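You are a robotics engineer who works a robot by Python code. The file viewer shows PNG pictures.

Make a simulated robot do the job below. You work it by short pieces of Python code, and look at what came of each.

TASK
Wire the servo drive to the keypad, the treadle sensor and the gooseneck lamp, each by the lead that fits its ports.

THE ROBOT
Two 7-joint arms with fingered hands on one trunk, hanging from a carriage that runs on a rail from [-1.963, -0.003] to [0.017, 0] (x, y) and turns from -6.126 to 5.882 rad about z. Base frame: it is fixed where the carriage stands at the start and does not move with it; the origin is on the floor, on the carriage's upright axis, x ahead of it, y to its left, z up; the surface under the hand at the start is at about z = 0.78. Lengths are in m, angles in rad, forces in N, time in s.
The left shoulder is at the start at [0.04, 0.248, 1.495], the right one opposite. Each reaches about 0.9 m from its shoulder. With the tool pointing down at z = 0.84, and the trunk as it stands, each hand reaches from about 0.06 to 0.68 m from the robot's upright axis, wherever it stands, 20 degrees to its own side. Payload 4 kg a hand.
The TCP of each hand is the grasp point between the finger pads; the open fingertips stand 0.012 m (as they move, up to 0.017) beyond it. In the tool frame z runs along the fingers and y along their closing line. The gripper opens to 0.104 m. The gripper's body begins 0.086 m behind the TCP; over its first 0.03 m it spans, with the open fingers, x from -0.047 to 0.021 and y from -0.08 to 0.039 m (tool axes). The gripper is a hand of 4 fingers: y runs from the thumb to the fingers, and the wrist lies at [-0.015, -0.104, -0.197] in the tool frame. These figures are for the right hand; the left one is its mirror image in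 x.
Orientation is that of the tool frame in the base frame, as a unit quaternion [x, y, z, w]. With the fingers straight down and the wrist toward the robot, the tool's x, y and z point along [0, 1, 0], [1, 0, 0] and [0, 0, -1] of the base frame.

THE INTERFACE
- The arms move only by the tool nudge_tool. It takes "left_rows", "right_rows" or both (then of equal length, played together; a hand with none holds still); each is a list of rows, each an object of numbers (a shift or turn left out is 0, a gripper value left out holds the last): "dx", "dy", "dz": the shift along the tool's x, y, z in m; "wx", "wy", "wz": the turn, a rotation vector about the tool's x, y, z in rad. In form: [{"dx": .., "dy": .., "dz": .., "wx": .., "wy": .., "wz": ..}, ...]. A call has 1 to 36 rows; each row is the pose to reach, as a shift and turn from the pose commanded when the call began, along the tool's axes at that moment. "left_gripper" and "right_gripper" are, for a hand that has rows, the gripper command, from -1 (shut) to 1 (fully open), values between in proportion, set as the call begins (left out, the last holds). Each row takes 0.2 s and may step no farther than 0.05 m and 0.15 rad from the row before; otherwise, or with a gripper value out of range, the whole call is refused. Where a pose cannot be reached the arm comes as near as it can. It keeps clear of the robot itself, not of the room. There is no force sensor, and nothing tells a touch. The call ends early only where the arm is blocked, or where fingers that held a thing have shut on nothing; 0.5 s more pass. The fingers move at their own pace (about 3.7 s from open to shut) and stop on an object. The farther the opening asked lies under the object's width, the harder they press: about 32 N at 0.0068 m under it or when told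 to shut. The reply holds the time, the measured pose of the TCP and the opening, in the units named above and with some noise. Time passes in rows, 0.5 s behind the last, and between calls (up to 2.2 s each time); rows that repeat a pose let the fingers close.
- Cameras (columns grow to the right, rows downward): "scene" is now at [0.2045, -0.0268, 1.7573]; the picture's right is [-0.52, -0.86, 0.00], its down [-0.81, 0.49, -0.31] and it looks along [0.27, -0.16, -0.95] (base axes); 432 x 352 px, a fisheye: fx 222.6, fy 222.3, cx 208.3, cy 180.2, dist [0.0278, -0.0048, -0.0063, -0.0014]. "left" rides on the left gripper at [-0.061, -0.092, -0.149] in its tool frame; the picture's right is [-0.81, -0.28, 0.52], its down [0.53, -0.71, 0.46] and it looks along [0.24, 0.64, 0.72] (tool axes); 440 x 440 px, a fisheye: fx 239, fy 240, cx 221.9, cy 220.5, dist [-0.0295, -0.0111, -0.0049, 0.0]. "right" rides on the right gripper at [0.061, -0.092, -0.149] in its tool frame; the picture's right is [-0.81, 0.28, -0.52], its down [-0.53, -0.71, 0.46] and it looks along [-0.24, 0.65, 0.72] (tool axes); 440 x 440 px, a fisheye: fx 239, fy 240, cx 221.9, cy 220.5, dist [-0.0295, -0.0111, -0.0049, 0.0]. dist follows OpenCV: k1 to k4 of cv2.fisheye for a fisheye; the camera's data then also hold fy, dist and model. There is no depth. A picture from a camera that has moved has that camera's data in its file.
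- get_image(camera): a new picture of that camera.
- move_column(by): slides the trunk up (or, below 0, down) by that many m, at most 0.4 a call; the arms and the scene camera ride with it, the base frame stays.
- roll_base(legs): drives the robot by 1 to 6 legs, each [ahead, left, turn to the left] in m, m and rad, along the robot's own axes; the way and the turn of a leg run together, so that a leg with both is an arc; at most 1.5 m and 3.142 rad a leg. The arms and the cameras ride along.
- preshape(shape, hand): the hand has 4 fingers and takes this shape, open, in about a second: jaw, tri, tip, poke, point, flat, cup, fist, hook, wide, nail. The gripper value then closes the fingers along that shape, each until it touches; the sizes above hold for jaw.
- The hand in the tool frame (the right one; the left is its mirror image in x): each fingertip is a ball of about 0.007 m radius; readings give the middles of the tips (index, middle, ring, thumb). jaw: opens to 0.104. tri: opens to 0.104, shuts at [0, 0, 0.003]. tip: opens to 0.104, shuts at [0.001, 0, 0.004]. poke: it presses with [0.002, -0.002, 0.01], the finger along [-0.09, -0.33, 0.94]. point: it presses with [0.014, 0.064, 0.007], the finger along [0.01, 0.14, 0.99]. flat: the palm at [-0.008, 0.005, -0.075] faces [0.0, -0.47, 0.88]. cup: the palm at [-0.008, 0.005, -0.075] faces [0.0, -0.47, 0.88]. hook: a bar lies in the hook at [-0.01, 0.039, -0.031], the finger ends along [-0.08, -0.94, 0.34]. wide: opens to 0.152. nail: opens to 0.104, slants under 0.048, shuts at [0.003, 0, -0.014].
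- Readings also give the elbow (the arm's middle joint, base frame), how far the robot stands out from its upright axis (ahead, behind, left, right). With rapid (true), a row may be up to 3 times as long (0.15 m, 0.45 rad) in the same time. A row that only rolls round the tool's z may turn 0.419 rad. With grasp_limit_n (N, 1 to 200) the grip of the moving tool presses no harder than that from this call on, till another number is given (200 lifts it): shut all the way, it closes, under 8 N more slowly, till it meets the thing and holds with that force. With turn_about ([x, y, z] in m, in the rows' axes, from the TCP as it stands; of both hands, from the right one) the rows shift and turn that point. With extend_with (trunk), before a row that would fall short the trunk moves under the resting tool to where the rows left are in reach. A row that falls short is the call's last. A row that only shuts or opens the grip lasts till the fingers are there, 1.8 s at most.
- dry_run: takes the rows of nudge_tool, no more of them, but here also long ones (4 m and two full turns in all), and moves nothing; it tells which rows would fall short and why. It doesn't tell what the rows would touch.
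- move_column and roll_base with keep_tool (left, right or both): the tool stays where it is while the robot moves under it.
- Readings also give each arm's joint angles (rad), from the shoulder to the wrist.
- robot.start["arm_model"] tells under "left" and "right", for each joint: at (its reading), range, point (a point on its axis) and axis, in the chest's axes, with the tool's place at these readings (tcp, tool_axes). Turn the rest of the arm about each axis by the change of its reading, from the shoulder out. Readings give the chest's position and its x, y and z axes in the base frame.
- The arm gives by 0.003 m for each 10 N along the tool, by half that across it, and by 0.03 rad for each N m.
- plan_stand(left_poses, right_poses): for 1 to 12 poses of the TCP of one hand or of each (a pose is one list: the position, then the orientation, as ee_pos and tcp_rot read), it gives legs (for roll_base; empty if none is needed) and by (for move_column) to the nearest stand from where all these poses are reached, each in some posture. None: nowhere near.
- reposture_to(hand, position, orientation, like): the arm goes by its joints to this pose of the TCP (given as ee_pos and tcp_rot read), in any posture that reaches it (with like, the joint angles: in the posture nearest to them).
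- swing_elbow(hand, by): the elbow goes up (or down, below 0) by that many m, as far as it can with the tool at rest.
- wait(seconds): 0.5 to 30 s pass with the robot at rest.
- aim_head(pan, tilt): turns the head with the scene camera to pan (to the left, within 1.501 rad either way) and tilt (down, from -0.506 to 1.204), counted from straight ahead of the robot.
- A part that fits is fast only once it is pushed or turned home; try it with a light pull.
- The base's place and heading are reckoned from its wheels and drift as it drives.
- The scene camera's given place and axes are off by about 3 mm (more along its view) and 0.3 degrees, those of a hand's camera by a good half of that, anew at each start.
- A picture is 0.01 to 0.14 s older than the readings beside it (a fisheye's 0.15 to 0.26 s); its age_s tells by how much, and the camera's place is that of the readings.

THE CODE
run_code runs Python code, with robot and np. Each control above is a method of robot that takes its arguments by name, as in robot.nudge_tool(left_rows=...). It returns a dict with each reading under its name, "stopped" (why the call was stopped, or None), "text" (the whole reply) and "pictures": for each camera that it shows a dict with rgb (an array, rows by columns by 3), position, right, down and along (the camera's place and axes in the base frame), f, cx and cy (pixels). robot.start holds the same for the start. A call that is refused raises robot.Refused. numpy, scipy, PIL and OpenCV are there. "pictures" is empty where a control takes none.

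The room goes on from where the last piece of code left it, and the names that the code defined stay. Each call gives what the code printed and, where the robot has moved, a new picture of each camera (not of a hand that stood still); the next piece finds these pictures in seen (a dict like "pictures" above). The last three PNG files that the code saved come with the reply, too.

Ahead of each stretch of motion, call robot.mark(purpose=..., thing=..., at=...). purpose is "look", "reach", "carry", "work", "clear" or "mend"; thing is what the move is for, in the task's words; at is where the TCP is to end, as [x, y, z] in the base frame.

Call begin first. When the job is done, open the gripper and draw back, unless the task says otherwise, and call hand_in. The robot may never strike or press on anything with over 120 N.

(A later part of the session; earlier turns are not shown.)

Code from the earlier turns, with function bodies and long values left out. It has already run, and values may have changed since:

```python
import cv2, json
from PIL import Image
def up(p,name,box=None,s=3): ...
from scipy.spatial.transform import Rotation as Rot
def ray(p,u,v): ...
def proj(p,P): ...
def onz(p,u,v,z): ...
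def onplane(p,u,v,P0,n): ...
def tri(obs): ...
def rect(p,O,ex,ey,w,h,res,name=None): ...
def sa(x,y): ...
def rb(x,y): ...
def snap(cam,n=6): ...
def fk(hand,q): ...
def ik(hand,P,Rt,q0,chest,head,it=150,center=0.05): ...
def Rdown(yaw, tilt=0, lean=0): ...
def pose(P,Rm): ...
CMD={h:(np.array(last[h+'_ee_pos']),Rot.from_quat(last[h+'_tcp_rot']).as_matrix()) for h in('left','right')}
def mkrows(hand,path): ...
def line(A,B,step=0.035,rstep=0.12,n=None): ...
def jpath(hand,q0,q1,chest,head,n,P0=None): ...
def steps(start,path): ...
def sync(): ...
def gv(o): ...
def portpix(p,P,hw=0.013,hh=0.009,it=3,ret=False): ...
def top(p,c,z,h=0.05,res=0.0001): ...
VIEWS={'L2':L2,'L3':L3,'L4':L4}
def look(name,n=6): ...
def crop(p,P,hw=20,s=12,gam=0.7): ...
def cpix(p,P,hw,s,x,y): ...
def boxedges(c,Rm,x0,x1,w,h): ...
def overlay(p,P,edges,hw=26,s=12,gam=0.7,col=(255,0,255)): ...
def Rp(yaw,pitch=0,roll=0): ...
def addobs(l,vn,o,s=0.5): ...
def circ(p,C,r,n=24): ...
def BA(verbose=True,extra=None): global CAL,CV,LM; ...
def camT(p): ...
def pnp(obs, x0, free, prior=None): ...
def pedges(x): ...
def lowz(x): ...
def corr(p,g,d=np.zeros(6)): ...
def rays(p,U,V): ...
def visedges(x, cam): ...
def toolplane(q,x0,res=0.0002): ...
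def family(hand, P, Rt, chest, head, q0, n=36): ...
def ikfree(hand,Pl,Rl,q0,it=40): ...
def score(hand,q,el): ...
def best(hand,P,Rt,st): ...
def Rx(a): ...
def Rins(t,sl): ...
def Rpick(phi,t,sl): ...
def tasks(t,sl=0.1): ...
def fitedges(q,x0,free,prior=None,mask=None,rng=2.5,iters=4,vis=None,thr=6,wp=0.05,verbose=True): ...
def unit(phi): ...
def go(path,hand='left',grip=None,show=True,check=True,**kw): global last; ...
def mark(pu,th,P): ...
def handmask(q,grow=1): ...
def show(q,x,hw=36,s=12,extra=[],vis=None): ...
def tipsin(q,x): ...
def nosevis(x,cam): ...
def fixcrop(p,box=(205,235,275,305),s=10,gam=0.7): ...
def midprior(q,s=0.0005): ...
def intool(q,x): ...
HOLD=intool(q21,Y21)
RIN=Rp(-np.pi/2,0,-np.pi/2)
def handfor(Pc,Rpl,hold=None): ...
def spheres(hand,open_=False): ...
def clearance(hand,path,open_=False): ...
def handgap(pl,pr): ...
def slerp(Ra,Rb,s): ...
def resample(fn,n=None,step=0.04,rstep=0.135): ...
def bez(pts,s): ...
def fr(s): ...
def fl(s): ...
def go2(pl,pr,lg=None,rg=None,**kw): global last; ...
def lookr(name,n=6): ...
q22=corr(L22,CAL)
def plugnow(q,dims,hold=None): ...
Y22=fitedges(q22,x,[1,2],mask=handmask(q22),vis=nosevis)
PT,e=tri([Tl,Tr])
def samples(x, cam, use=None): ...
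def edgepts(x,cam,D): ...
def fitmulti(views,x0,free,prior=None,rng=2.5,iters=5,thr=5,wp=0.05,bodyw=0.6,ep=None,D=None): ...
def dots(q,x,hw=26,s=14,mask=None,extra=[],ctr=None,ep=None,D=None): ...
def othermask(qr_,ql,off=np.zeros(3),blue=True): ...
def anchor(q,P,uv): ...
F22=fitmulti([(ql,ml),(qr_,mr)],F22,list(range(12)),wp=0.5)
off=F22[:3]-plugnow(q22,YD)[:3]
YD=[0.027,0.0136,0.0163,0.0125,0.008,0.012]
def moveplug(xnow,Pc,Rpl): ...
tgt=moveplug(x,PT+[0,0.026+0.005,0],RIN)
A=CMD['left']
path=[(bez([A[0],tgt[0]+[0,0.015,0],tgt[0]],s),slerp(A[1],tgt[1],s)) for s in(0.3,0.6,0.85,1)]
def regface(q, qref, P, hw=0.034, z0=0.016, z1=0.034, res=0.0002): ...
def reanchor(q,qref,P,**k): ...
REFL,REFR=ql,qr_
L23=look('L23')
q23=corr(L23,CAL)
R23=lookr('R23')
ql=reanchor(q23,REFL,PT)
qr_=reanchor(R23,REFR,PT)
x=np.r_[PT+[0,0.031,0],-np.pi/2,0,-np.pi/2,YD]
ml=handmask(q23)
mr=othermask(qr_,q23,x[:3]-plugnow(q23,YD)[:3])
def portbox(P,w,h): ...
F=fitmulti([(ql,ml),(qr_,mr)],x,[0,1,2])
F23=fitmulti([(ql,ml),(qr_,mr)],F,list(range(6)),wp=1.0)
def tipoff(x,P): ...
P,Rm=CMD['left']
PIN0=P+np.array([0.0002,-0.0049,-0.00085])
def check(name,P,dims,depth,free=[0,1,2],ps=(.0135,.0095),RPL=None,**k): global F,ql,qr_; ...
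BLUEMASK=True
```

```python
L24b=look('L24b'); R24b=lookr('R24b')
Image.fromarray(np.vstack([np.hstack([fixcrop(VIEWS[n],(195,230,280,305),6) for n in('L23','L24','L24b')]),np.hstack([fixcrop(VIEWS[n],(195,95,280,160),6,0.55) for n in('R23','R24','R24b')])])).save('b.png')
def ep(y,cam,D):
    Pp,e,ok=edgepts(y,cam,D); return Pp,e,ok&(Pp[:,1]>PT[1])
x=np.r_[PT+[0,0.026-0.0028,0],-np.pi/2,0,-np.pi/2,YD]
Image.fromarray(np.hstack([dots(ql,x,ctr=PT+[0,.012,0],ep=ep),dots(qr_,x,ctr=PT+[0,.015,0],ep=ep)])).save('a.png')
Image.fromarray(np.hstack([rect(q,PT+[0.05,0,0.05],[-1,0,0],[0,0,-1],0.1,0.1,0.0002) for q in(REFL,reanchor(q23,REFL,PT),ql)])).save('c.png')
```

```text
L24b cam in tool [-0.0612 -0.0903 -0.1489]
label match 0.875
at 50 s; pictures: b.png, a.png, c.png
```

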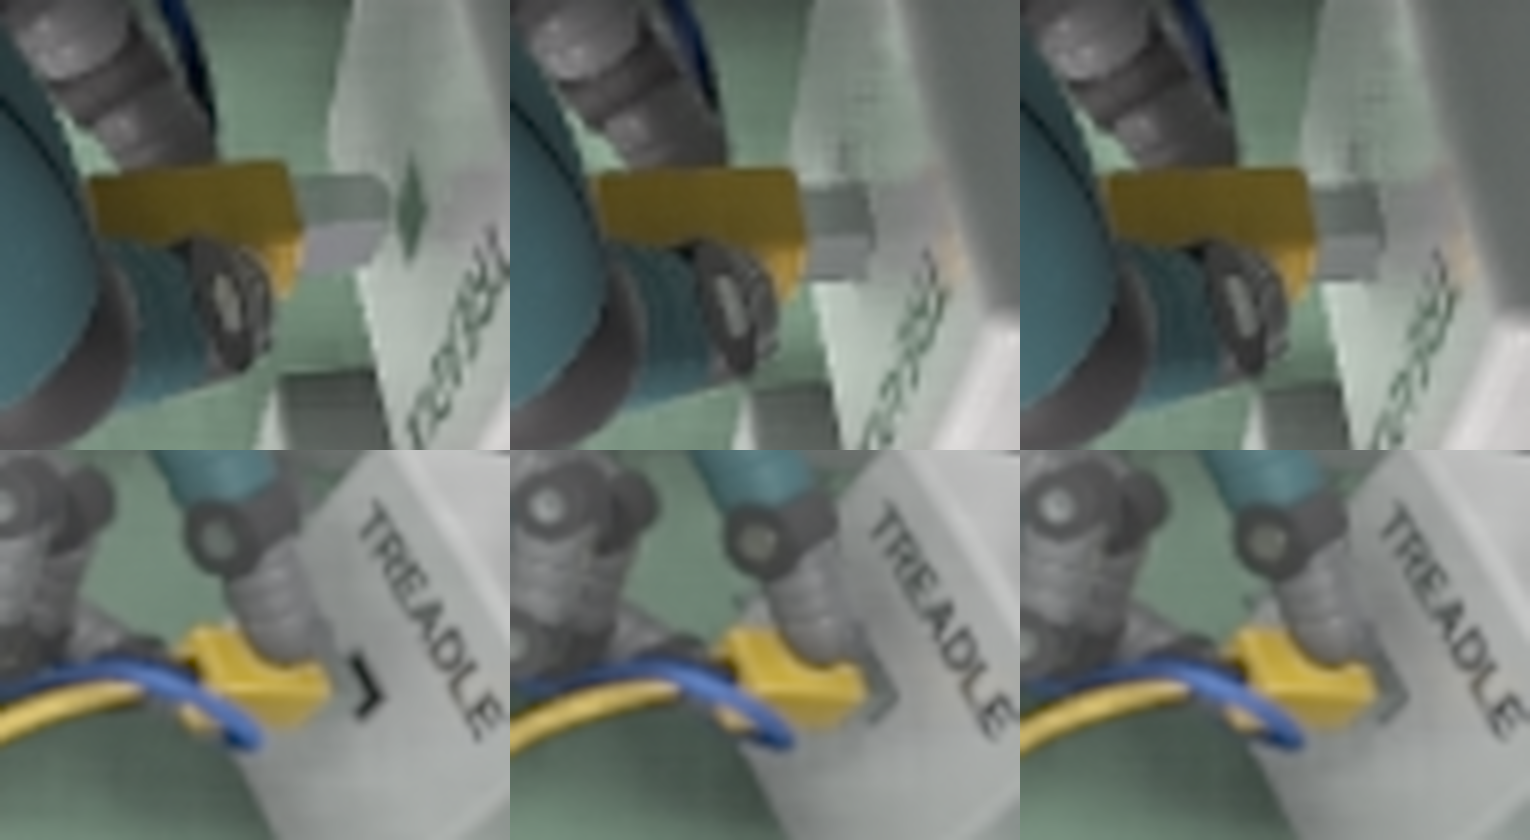

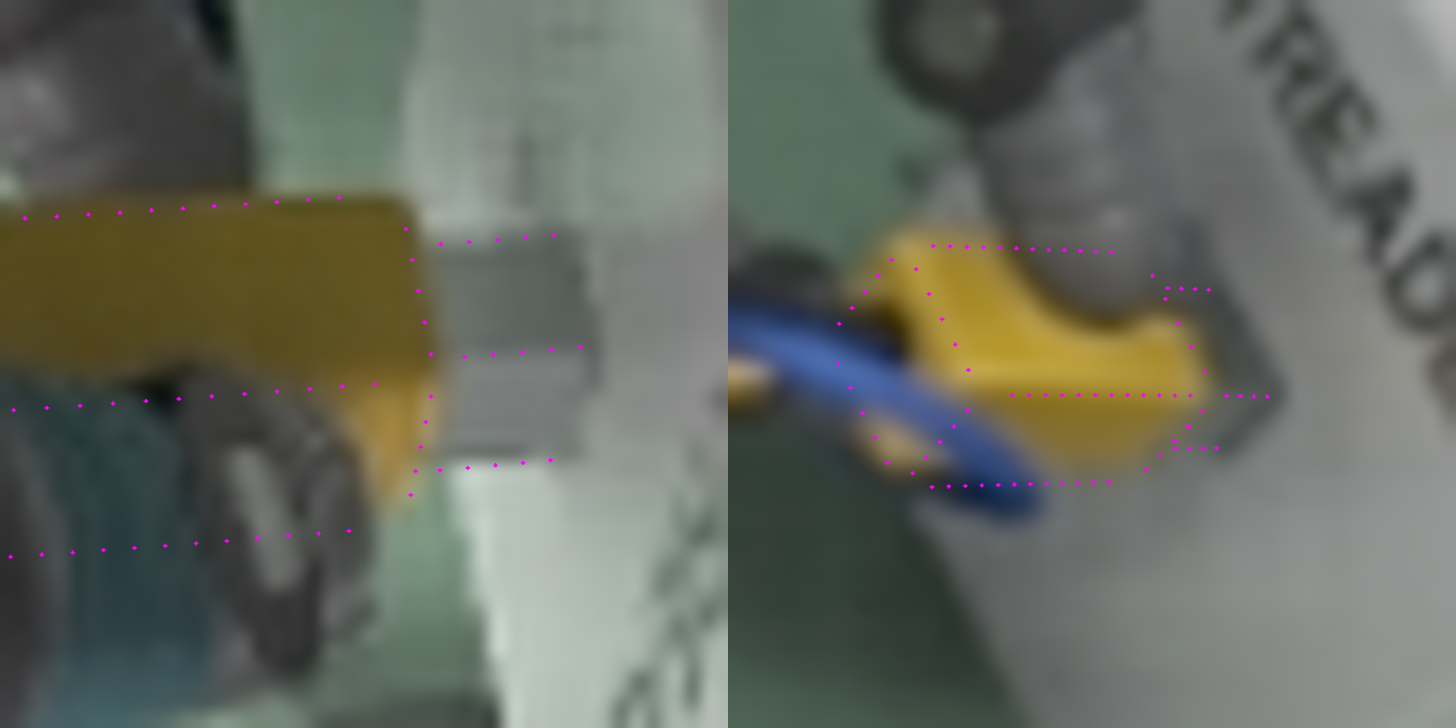

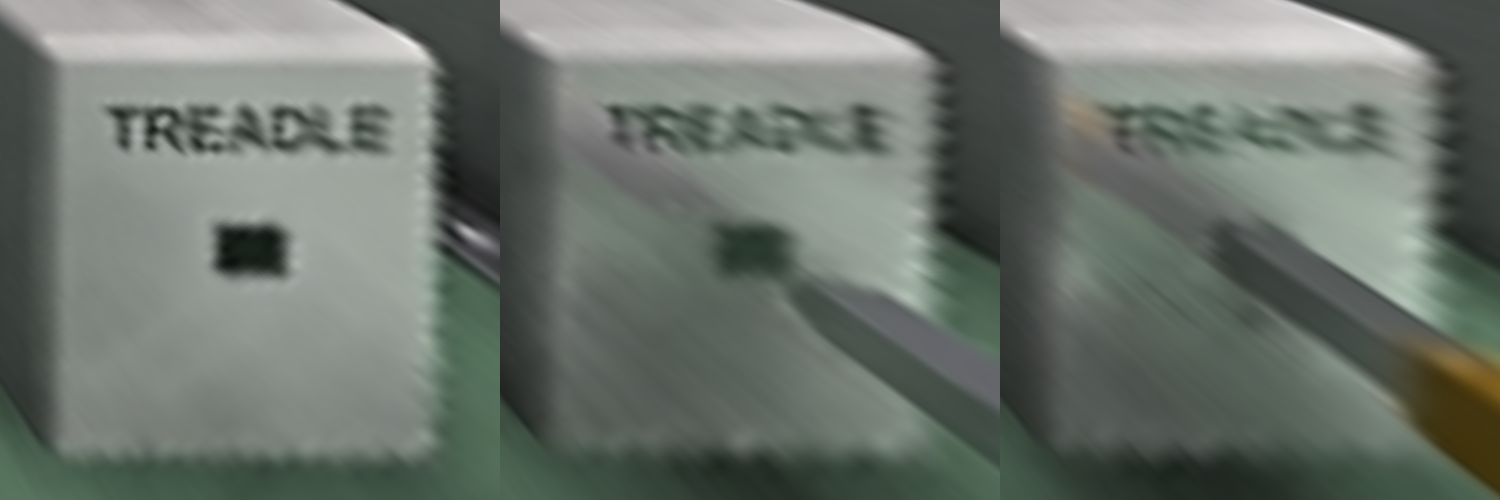

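```python
P,Rm=CMD['left']
mark('work','yellow lead, plug into the treadle sensor',PIN0+[0,-0.0125,0])
go([(PIN0+[-0.0016,-0.0065,0],Rm),(PIN0+[-0.0016,-0.009,0],Rm)])
check('25',PT,YD,0.005);
def strip(ls,rs,lb=(195,230,280,305),rb=(195,95,280,160),name='b.png'):
    Image.fromarray(np.vstack([np.hstack([fixcrop(VIEWS[n],lb,6) for n in ls]),np.hstack([fixcrop(VIEWS[n],rb,6,0.55) for n in rs])])).save(name)
strip(('L23','L24','L25'),('R23','R24','R25'))
```

```text
t 50.9 stopped None pos [ 0.2438 -0.3323  0.8244] err mm [ 1.2  4.1 -0.9] rot err [ 0.0072 -0.0018 -0.004 ] open 0.0109 
 q [-0.309, 0.291, 0.403, 1.859, 1.164, -1.587, 1.841] elbow [0.2245, 0.0865, 0.9544] chest [-0.1182, -0.0002, 1.2543] tips [-0.0003, 0.0112, 0.0035] [0.0007, -0.0115, 0.0025]
L25 cam in tool [-0.0618 -0.0908 -0.1495]
label match 0.731
label match 0.91
n [16, 25] cost 18.7 [ 0.2385 -0.3322  0.8247 -1.5708  0.     -1.5708  0.027   0.0136  0.0163
  0.0125  0.008   0.012 ] sd [0.0001 0.0002 0.0001]
n [22, 32] cost 22.7 [ 0.2392 -0.3321  0.8237 -1.5989 -0.0632 -1.5253  0.027   0.0136  0.0163
  0.0125  0.008   0.012 ] sd [0.0002 0.0002 0.0002 0.0099 0.0099 0.0152]
tip-port mm [-0.11 -3.93 -0.42] [-0.13 -3.8   0.14] TCP by label [ 2.1  3.7 -1.8]
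at 51 s; pictures: scene, a.png, b.png
```

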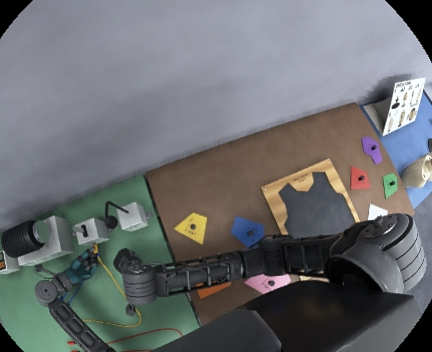

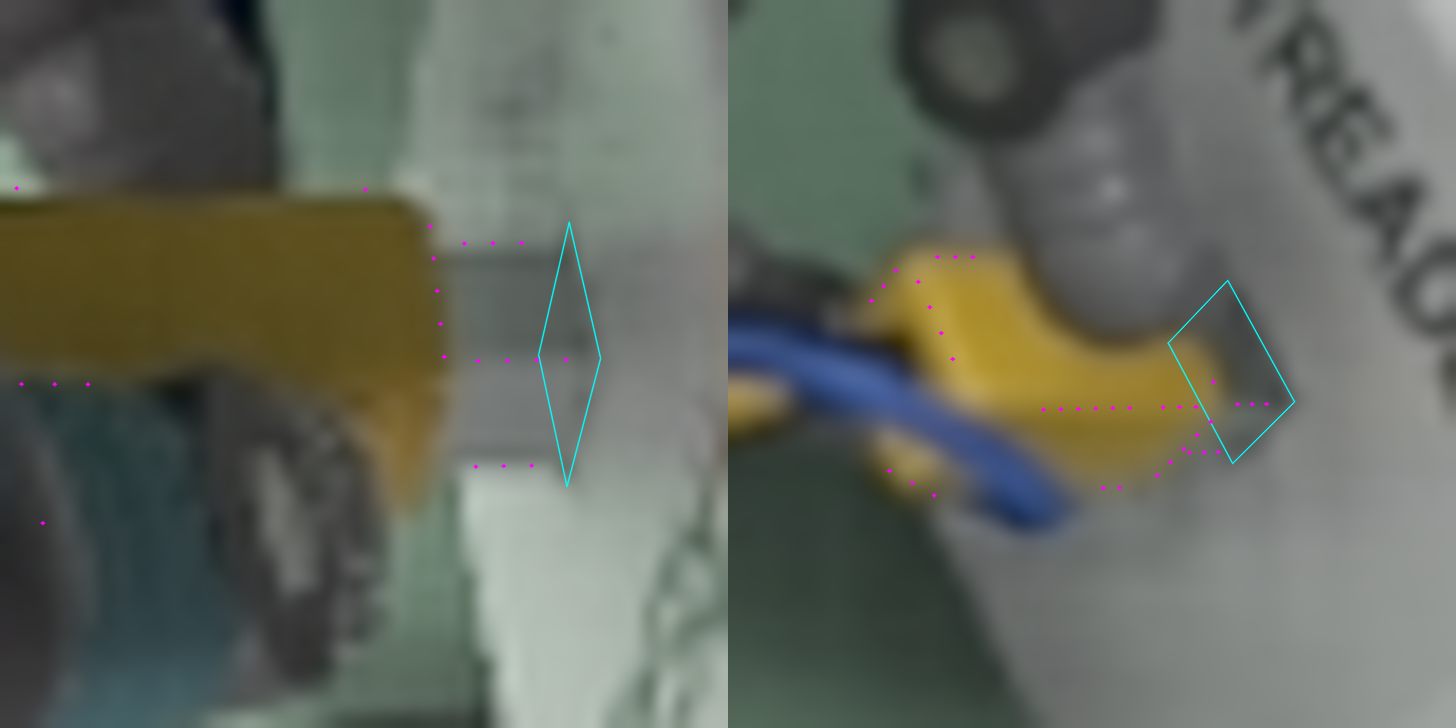

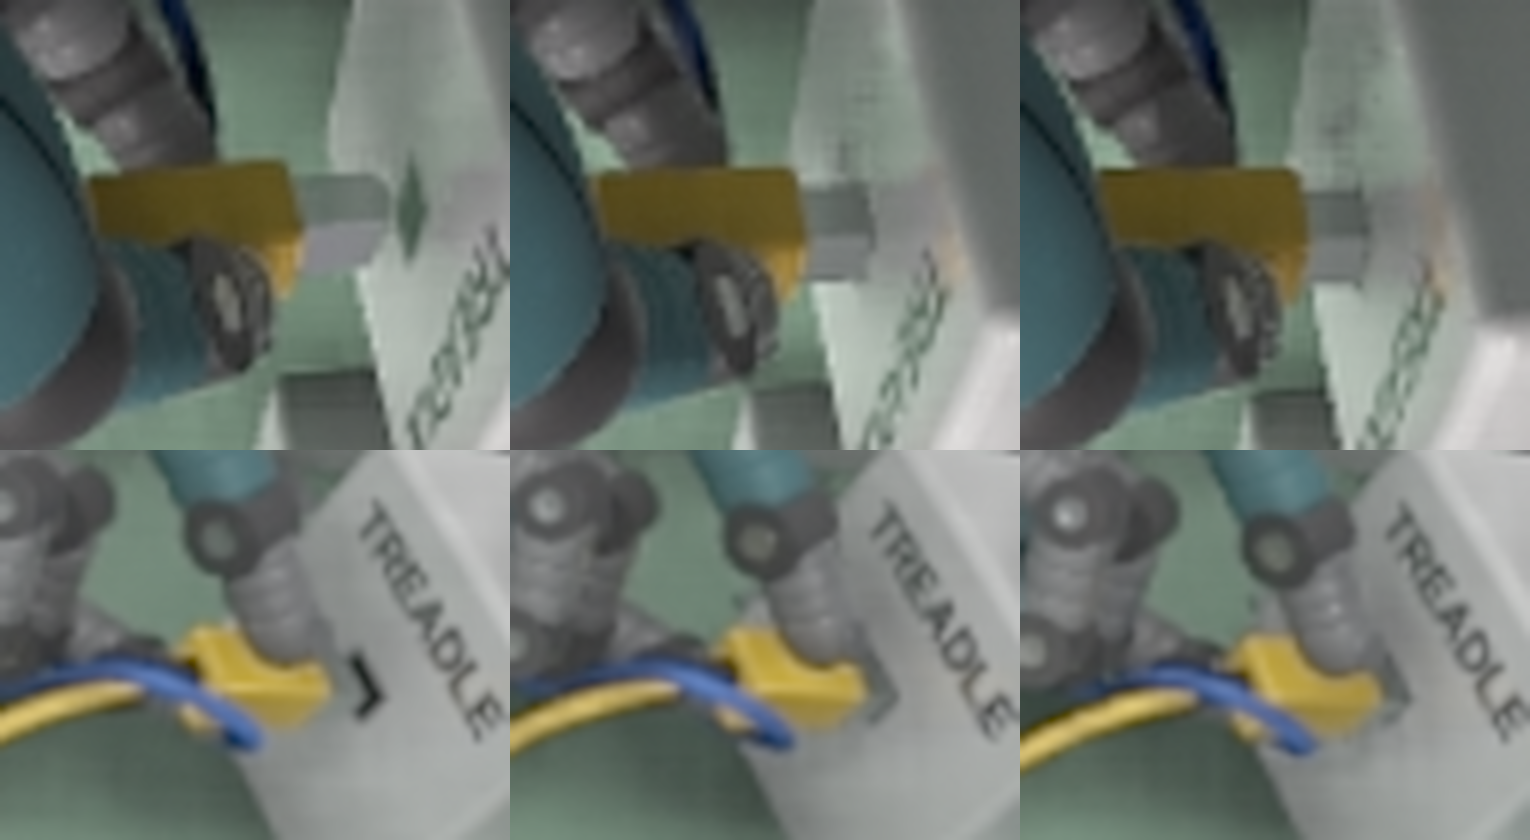

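```python
mark('work','yellow lead, plug into the treadle sensor',PIN0+[0,-0.0125,0])
go([(PIN0+[-0.0014,-0.009,0.0018],Rm),(PIN0+[-0.0014,-0.0105,0.0018],Rm)])
check('26',PT,YD,0.006);
strip(('L24','L25','L26'),('R24','R25','R26'))
```

```text
t 51.5 stopped None pos [ 0.2443 -0.3334  0.8258] err mm [ 1.5  4.5 -1.3] rot err [ 0.0078 -0.0007 -0.0026] open 0.0109 
 q [-0.307, 0.293, 0.401, 1.861, 1.162, -1.588, 1.848] elbow [0.2235, 0.0848, 0.9545] chest [-0.1183, 0.0001, 1.2543] tips [-0.0003, 0.0112, 0.0035] [0.0007, -0.0115, 0.0025]
L26 cam in tool [-0.0614 -0.0901 -0.1491]
label match 0.644
label match 0.862
n [13, 21] cost 16.0 [ 0.2384 -0.334   0.8251 -1.5708  0.     -1.5708  0.027   0.0136  0.0163
  0.0125  0.008   0.012 ] sd [0.0002 0.0002 0.0001]
n [16, 25] cost 12.1 [ 0.2389 -0.334   0.8246 -1.5745 -0.0578 -1.5432  0.027   0.0136  0.0163
  0.0125  0.008   0.012 ] sd [0.0002 0.0002 0.0002 0.0154 0.0121 0.0184]
tip-port mm [-0.24 -5.76 -0.1 ] [ 0.16 -5.76  0.97] TCP by label [ 1.8  3.7 -2.2]
at 52 s; pictures: scene, a.png, b.png
```

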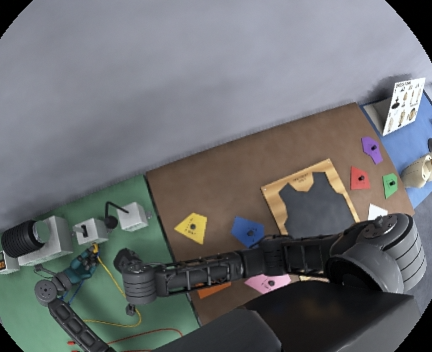

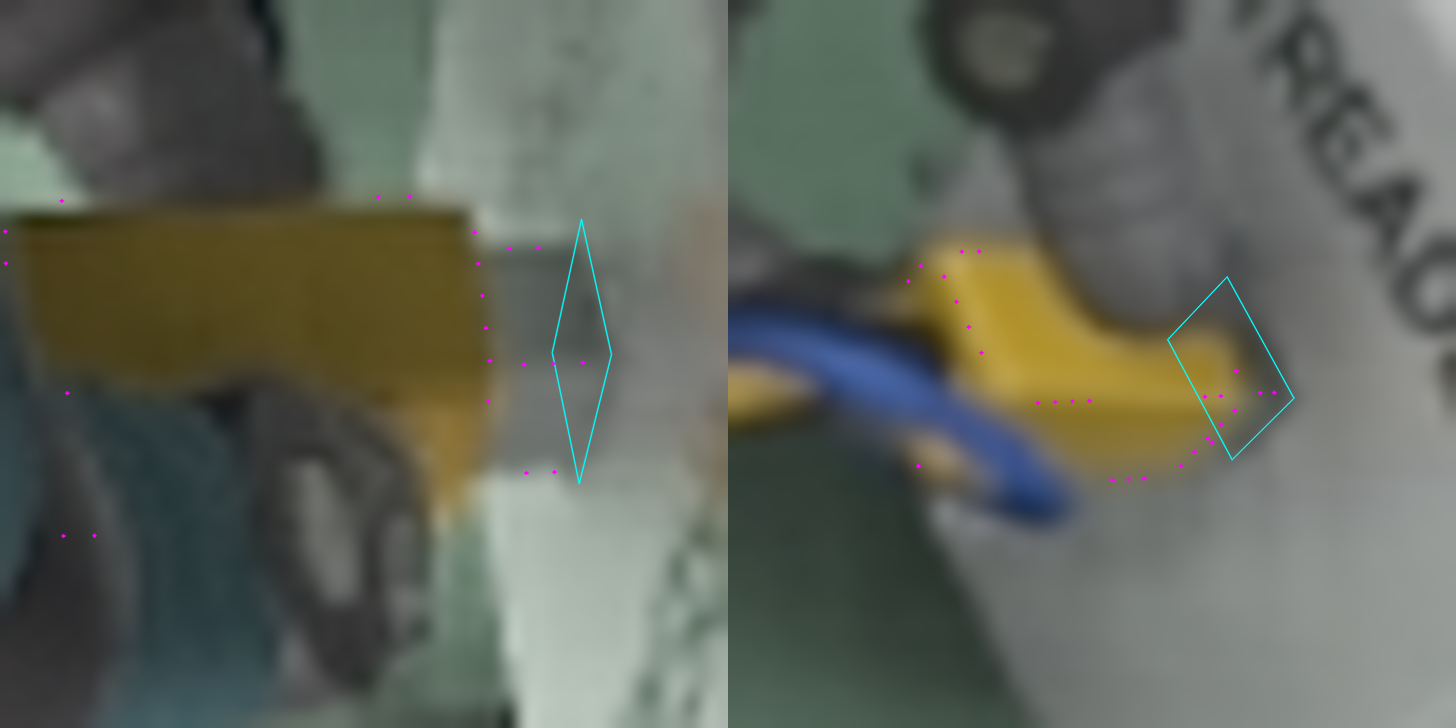

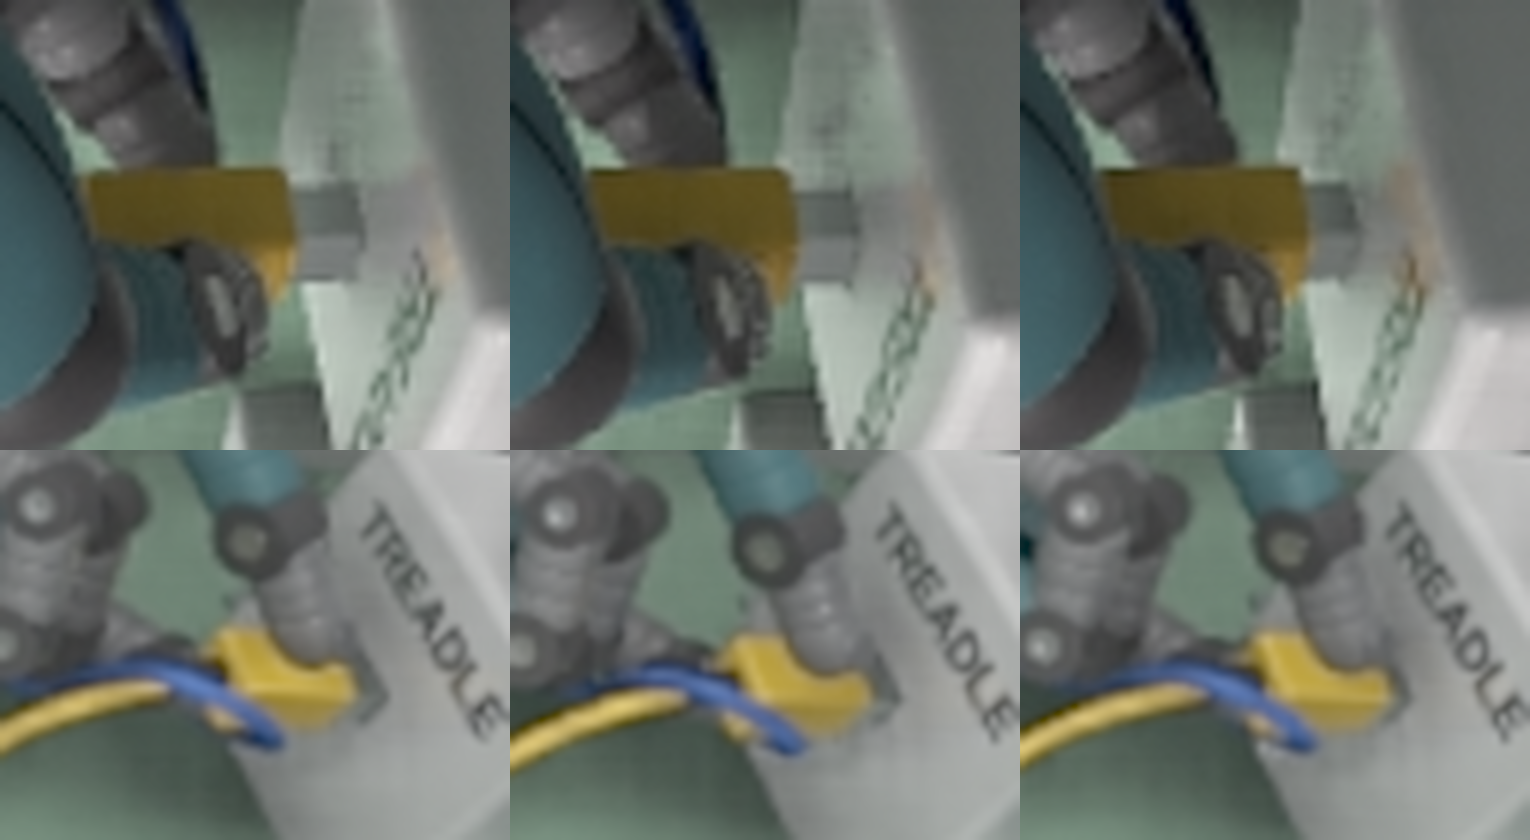

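```python
mark('work','yellow lead, plug into the treadle sensor',PIN0+[0,-0.0125,0])
go([(PIN0+[-0.0014,d,0.0024],Rm) for d in(-0.013,-0.0155,-0.018)])
check('27',PT,YD,0.0115);
strip(('L25','L26','L27'),('R25','R26','R27'))
```

```text
t 52.5 stopped None pos [ 0.244  -0.3372  0.8261] err mm [ 1.2  8.2 -1.6] rot err [ 0.0116  0.0005 -0.0024] open 0.0114 
 q [-0.288, 0.298, 0.393, 1.85, 1.159, -1.592, 1.857] elbow [0.2257, 0.0792, 0.9551] chest [-0.1179, 0.0019, 1.2544] tips [0.0004, 0.0121, 0.0039] [0.0038, -0.0099, 0.0009]
L27 cam in tool [-0.0641 -0.0911 -0.1484]
label match 0.583
label match 0.759
n [17, 20] cost 15.3 [ 0.2388 -0.3351  0.8252 -1.5708  0.     -1.5708  0.027   0.0136  0.0163
  0.0125  0.008   0.012 ] sd [0.0002 0.0002 0.0001]
n [17, 21] cost 10.6 [ 0.2391 -0.3351  0.8246 -1.5697 -0.0575 -1.5312  0.027   0.0136  0.0163
  0.0125  0.008   0.012 ] sd [0.0002 0.0002 0.0002 0.0159 0.0121 0.0185]
tip-port mm [ 0.13 -6.88  0.06] [ 0.5  -6.83  0.91] TCP by label [ 1.9  6.7 -1.9]
at 53 s; pictures: scene, left, a.png, b.png
```

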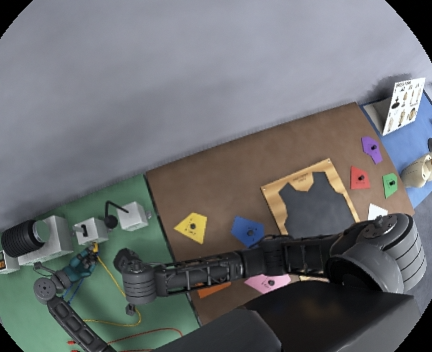

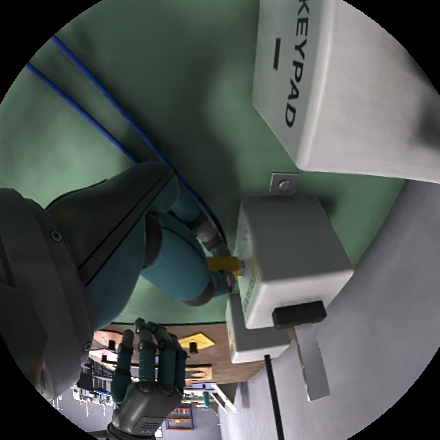

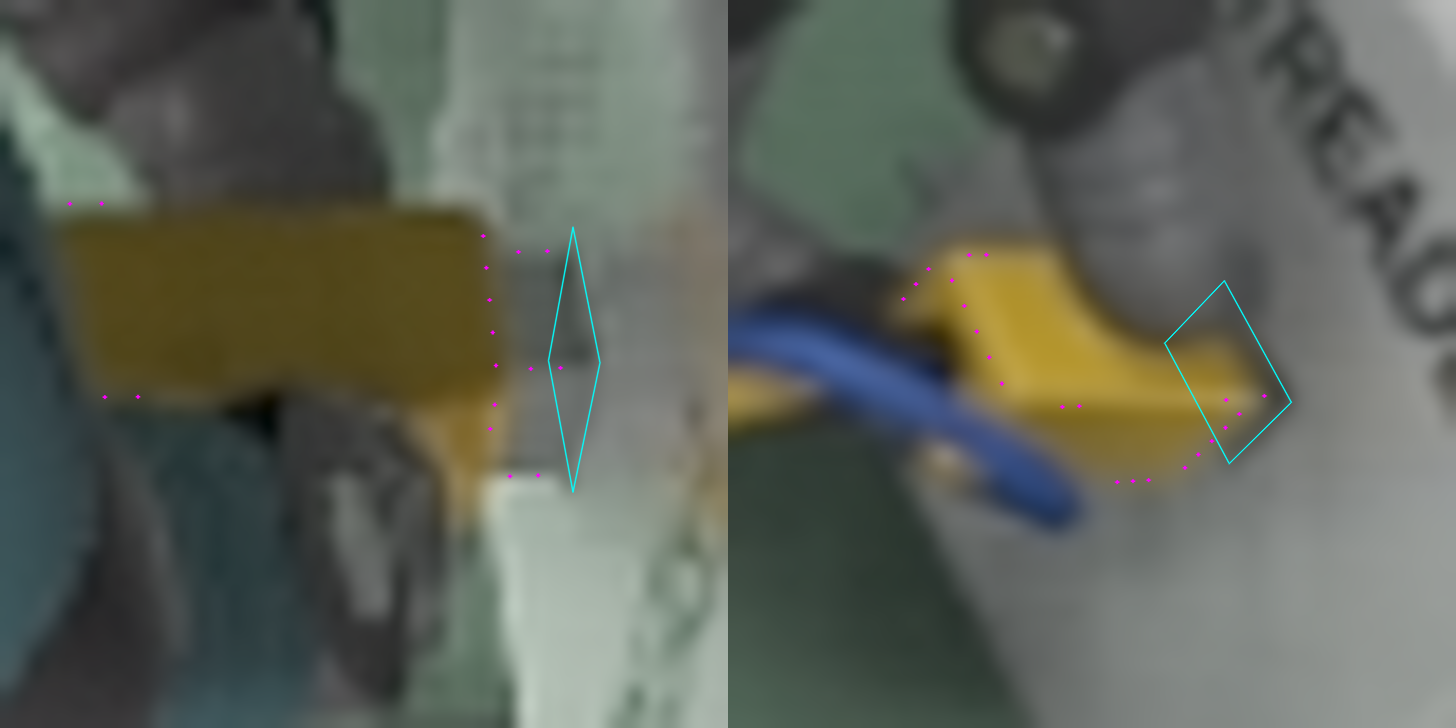

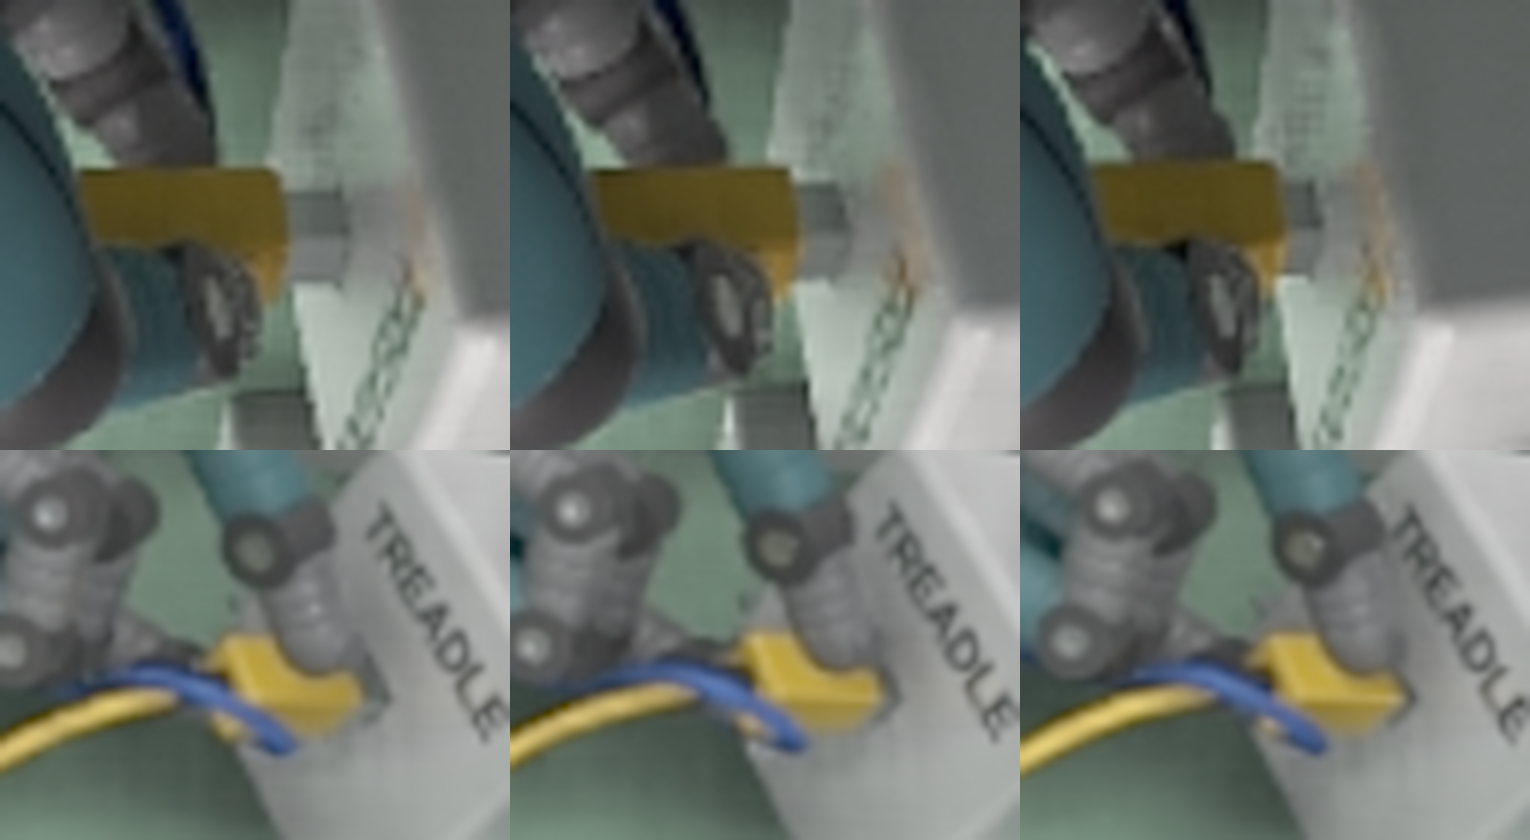

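```python
def about(pose_,C,rv,d=(0,0,0)):
    dR=Rot.from_rotvec(rv).as_matrix(); return (np.array(C)+dR@(pose_[0]-C)+d,dR@pose_[1])
A=CMD['left']; Cm=A[0]+A[1]@HOLD[0]+[0,-0.019,0]
path=[about(A,Cm,[0.04,0,0],(0,0.002,0)),about(A,Cm,[0.08,0,0],(0,0.002,0)),about(A,Cm,[0.08,0,0],(0,0.0005,0))]
print(clearance('left',path))
mark('work','yellow lead, plug into the treadle sensor',path[-1][0])
go(path)
check('28',PT,YD,0.009);
strip(('L26','L27','L28'),('R26','R27','R28'))
```

```text
{'treadle': -0.005, 'lever': 0.016, 'drive': 0.046, 'motor': 0.021, 'table': 0.014}
t 53.4 stopped None pos [ 0.2429 -0.3394  0.8273] err mm [ 0.1  5.4 -1.9] rot err [ 0.0094 -0.0004 -0.0049] open 0.0115 
 q [-0.265, 0.323, 0.37, 1.852, 1.141, -1.642, 1.937] elbow [0.2353, 0.0736, 0.9514] chest [-0.1178, 0.0015, 1.2544] tips [0.0002, 0.0123, 0.005] [0.0038, -0.0099, 0.0009]
L28 cam in tool [-0.0618 -0.0917 -0.1494]
label match 0.472
label match 0.705
n [16, 18] cost 15.9 [ 0.2381 -0.3354  0.8255 -1.5708  0.     -1.5708  0.027   0.0136  0.0163
  0.0125  0.008   0.012 ] sd [0.0002 0.0002 0.0002]
n [15, 19] cost 10.5 [ 0.2385 -0.3354  0.8256 -1.5549  0.0175 -1.5009  0.027   0.0136  0.0163
  0.0125  0.008   0.012 ] sd [0.0002 0.0002 0.0002 0.017  0.014  0.0233]
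tip-port mm [-0.54 -7.15  0.31] [ 0.24 -7.15 -0.05] TCP by label [ 0.9  5.8 -2.4]
at 53 s; pictures: scene, left, a.png, b.png
```

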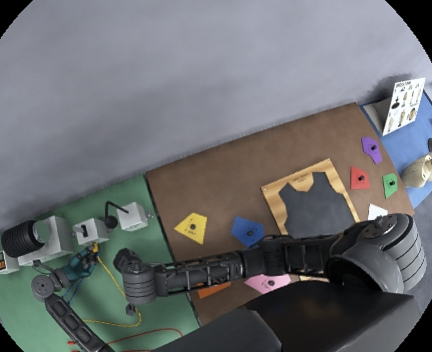

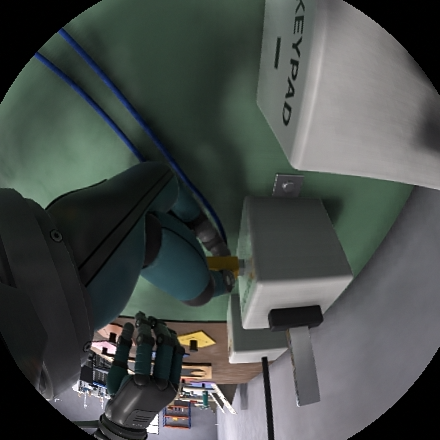

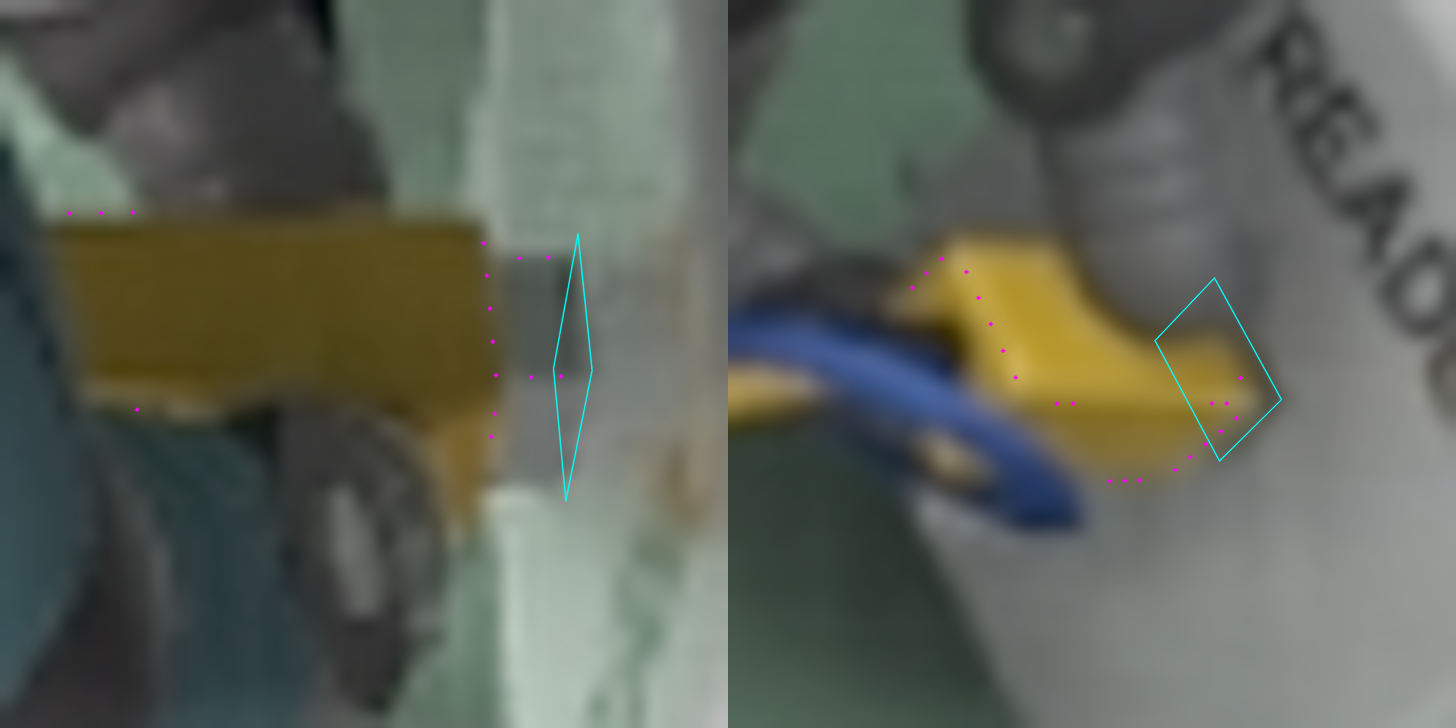

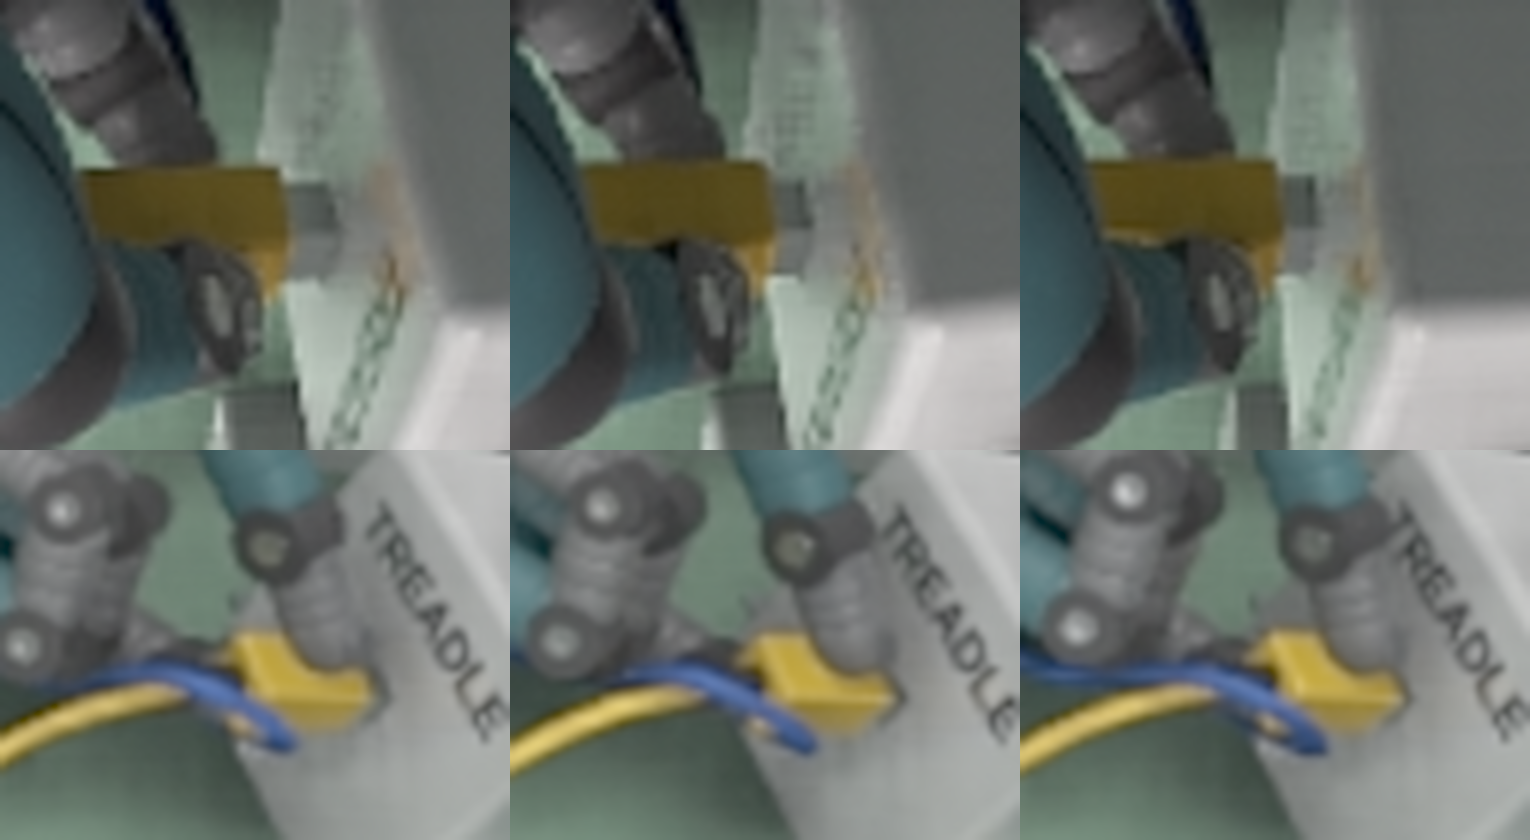

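```python
A=about(CMD['left'],Cm,[-0.02,0,0]); Cm2=A[0]+A[1]@HOLD[0]+[0,-0.019,0]
path=[about(A,Cm2,[0,0,0.06],(-0.0005,0,0)),about(A,Cm2,[0,0,0.06],(-0.0005,-0.0005,0))]
mark('work','yellow lead, plug into the treadle sensor',path[-1][0])
go(path)
check('29',PT,YD,0.008);
strip(('L27','L28','L29'),('R27','R28','R29'))
```

```text
t 54.0 stopped None pos [ 0.2433 -0.3393  0.827 ] err mm [ 2.2  5.9 -1.9] rot err [ 0.008   0.0013 -0.0048] open 0.0118 
 q [-0.297, 0.288, 0.389, 1.885, 1.126, -1.597, 1.955] elbow [0.2251, 0.08, 0.9529] chest [-0.1176, 0.0015, 1.2544] tips [0.0002, 0.0123, 0.005] [0.0038, -0.0099, 0.0009]
L29 cam in tool [-0.0607 -0.0917 -0.1482]
label match 0.531
label match 0.736
n [15, 22] cost 23.0 [ 0.2371 -0.3357  0.8243 -1.5708  0.     -1.5708  0.027   0.0136  0.0163
  0.0125  0.008   0.012 ] sd [0.0002 0.0002 0.0002]
n [14, 25] cost 15.5 [ 0.2378 -0.3358  0.8243 -1.5425 -0.0428 -1.5155  0.027   0.0136  0.0163
  0.0125  0.008   0.012 ] sd [0.0002 0.0002 0.0002 0.0168 0.013  0.0218]
tip-port mm [-1.56 -7.48 -0.89] [-0.1  -7.5   0.26] TCP by label [ 1.9  6.  -2.4]
at 54 s; pictures: scene, a.png, b.png
```

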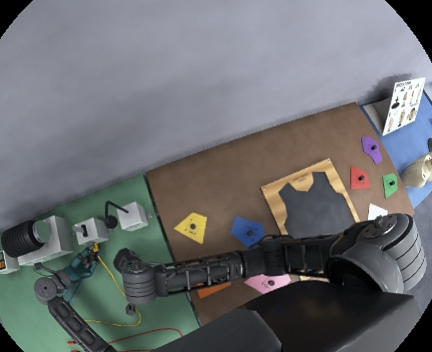

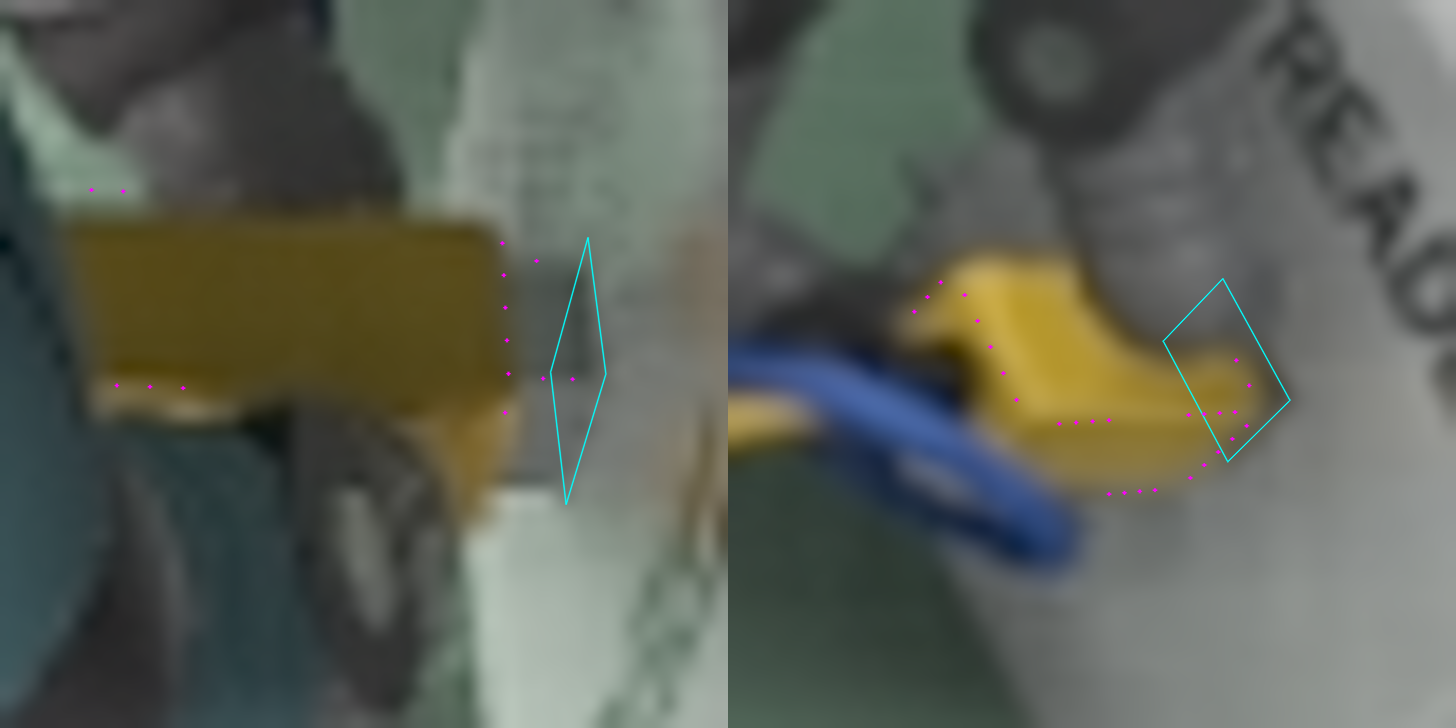

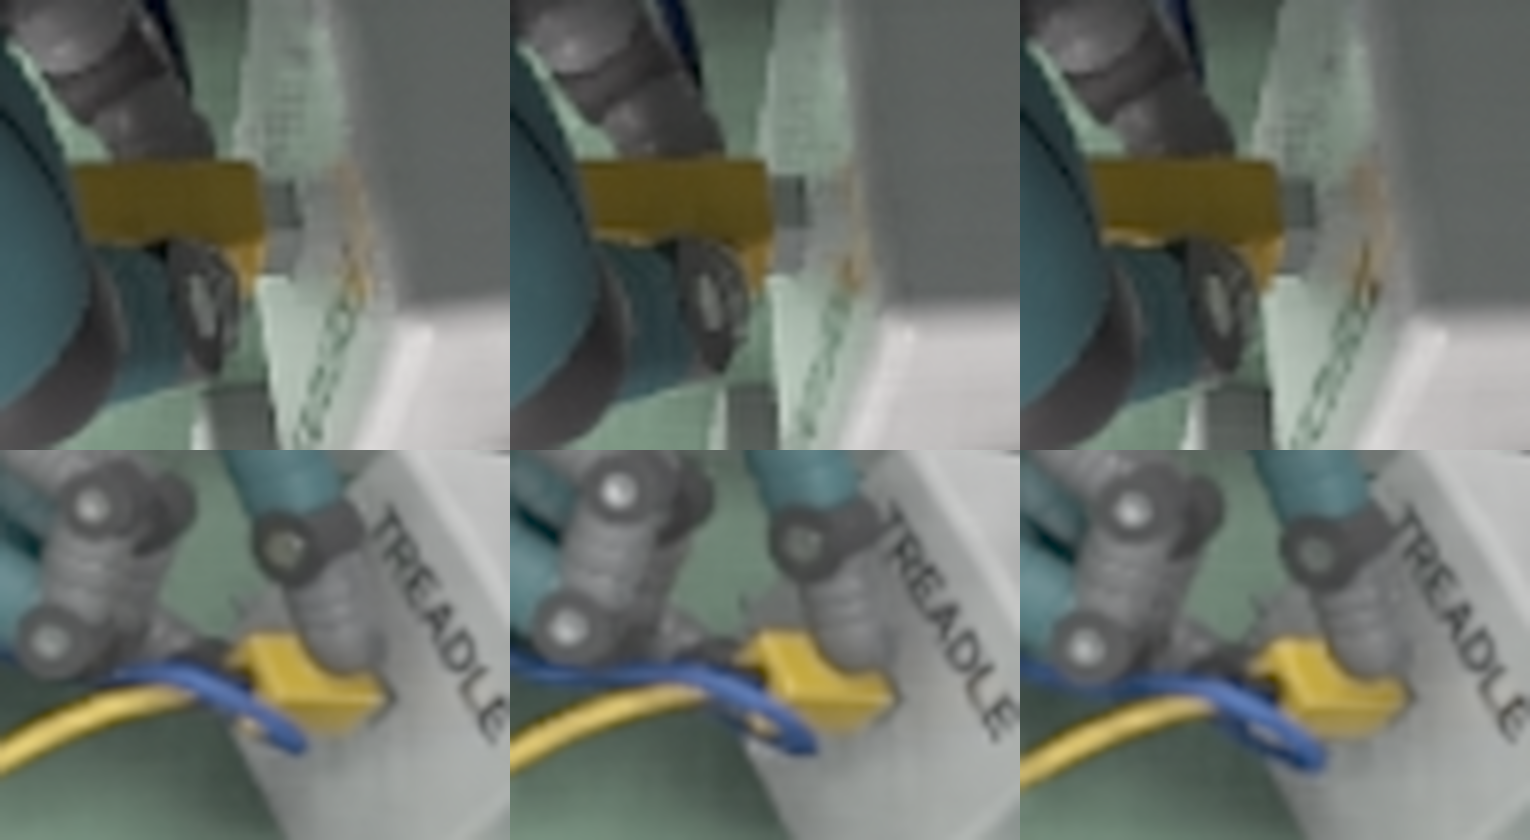

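```python
B_=about(A,Cm2,[0.01,0,0.02])
path=[(B_[0]+[0,d,0],B_[1]) for d in(0,-0.002,-0.004)]
mark('work','yellow lead, plug into the treadle sensor',path[-1][0])
go(path,grip=-1,grasp_limit_n=24)
check('30',PT,YD,0.009);
strip(('L28','L29','L30'),('R28','R29','R30'))
```

```text
t 54.9 stopped None pos [ 0.2436 -0.3398  0.8273] err mm [ 1.2  8.9 -1.7] rot err [ 0.0105 -0.0002 -0.0035] open 0.0102 
 q [-0.271, 0.311, 0.375, 1.859, 1.133, -1.627, 1.946] elbow [0.2313, 0.0727, 0.9544] chest [-0.1178, 0.0021, 1.2544] tips [-0.0012, 0.0128, 0.0041] [0.0049, -0.0084, 0.0011]
L30 cam in tool [-0.0631 -0.092  -0.1487]
label match 0.458
label match 0.718
n [14, 18] cost 11.1 [ 0.2382 -0.3359  0.8253 -1.5708  0.     -1.5708  0.027   0.0136  0.0163
  0.0125  0.008   0.012 ] sd [0.0002 0.0002 0.0002]
n [15, 24] cost 17.8 [ 0.2381 -0.3358  0.8244 -1.5406 -0.0366 -1.4497  0.027   0.0136  0.0163
  0.0125  0.008   0.012 ] sd [0.0002 0.0002 0.0002 0.0182 0.0143 0.0246]
tip-port mm [-0.47 -7.69  0.09] [ 0.26 -7.55  0.24] TCP by label [ 1.8  8.3 -1.7]
at 55 s; pictures: scene, a.png, b.png
```

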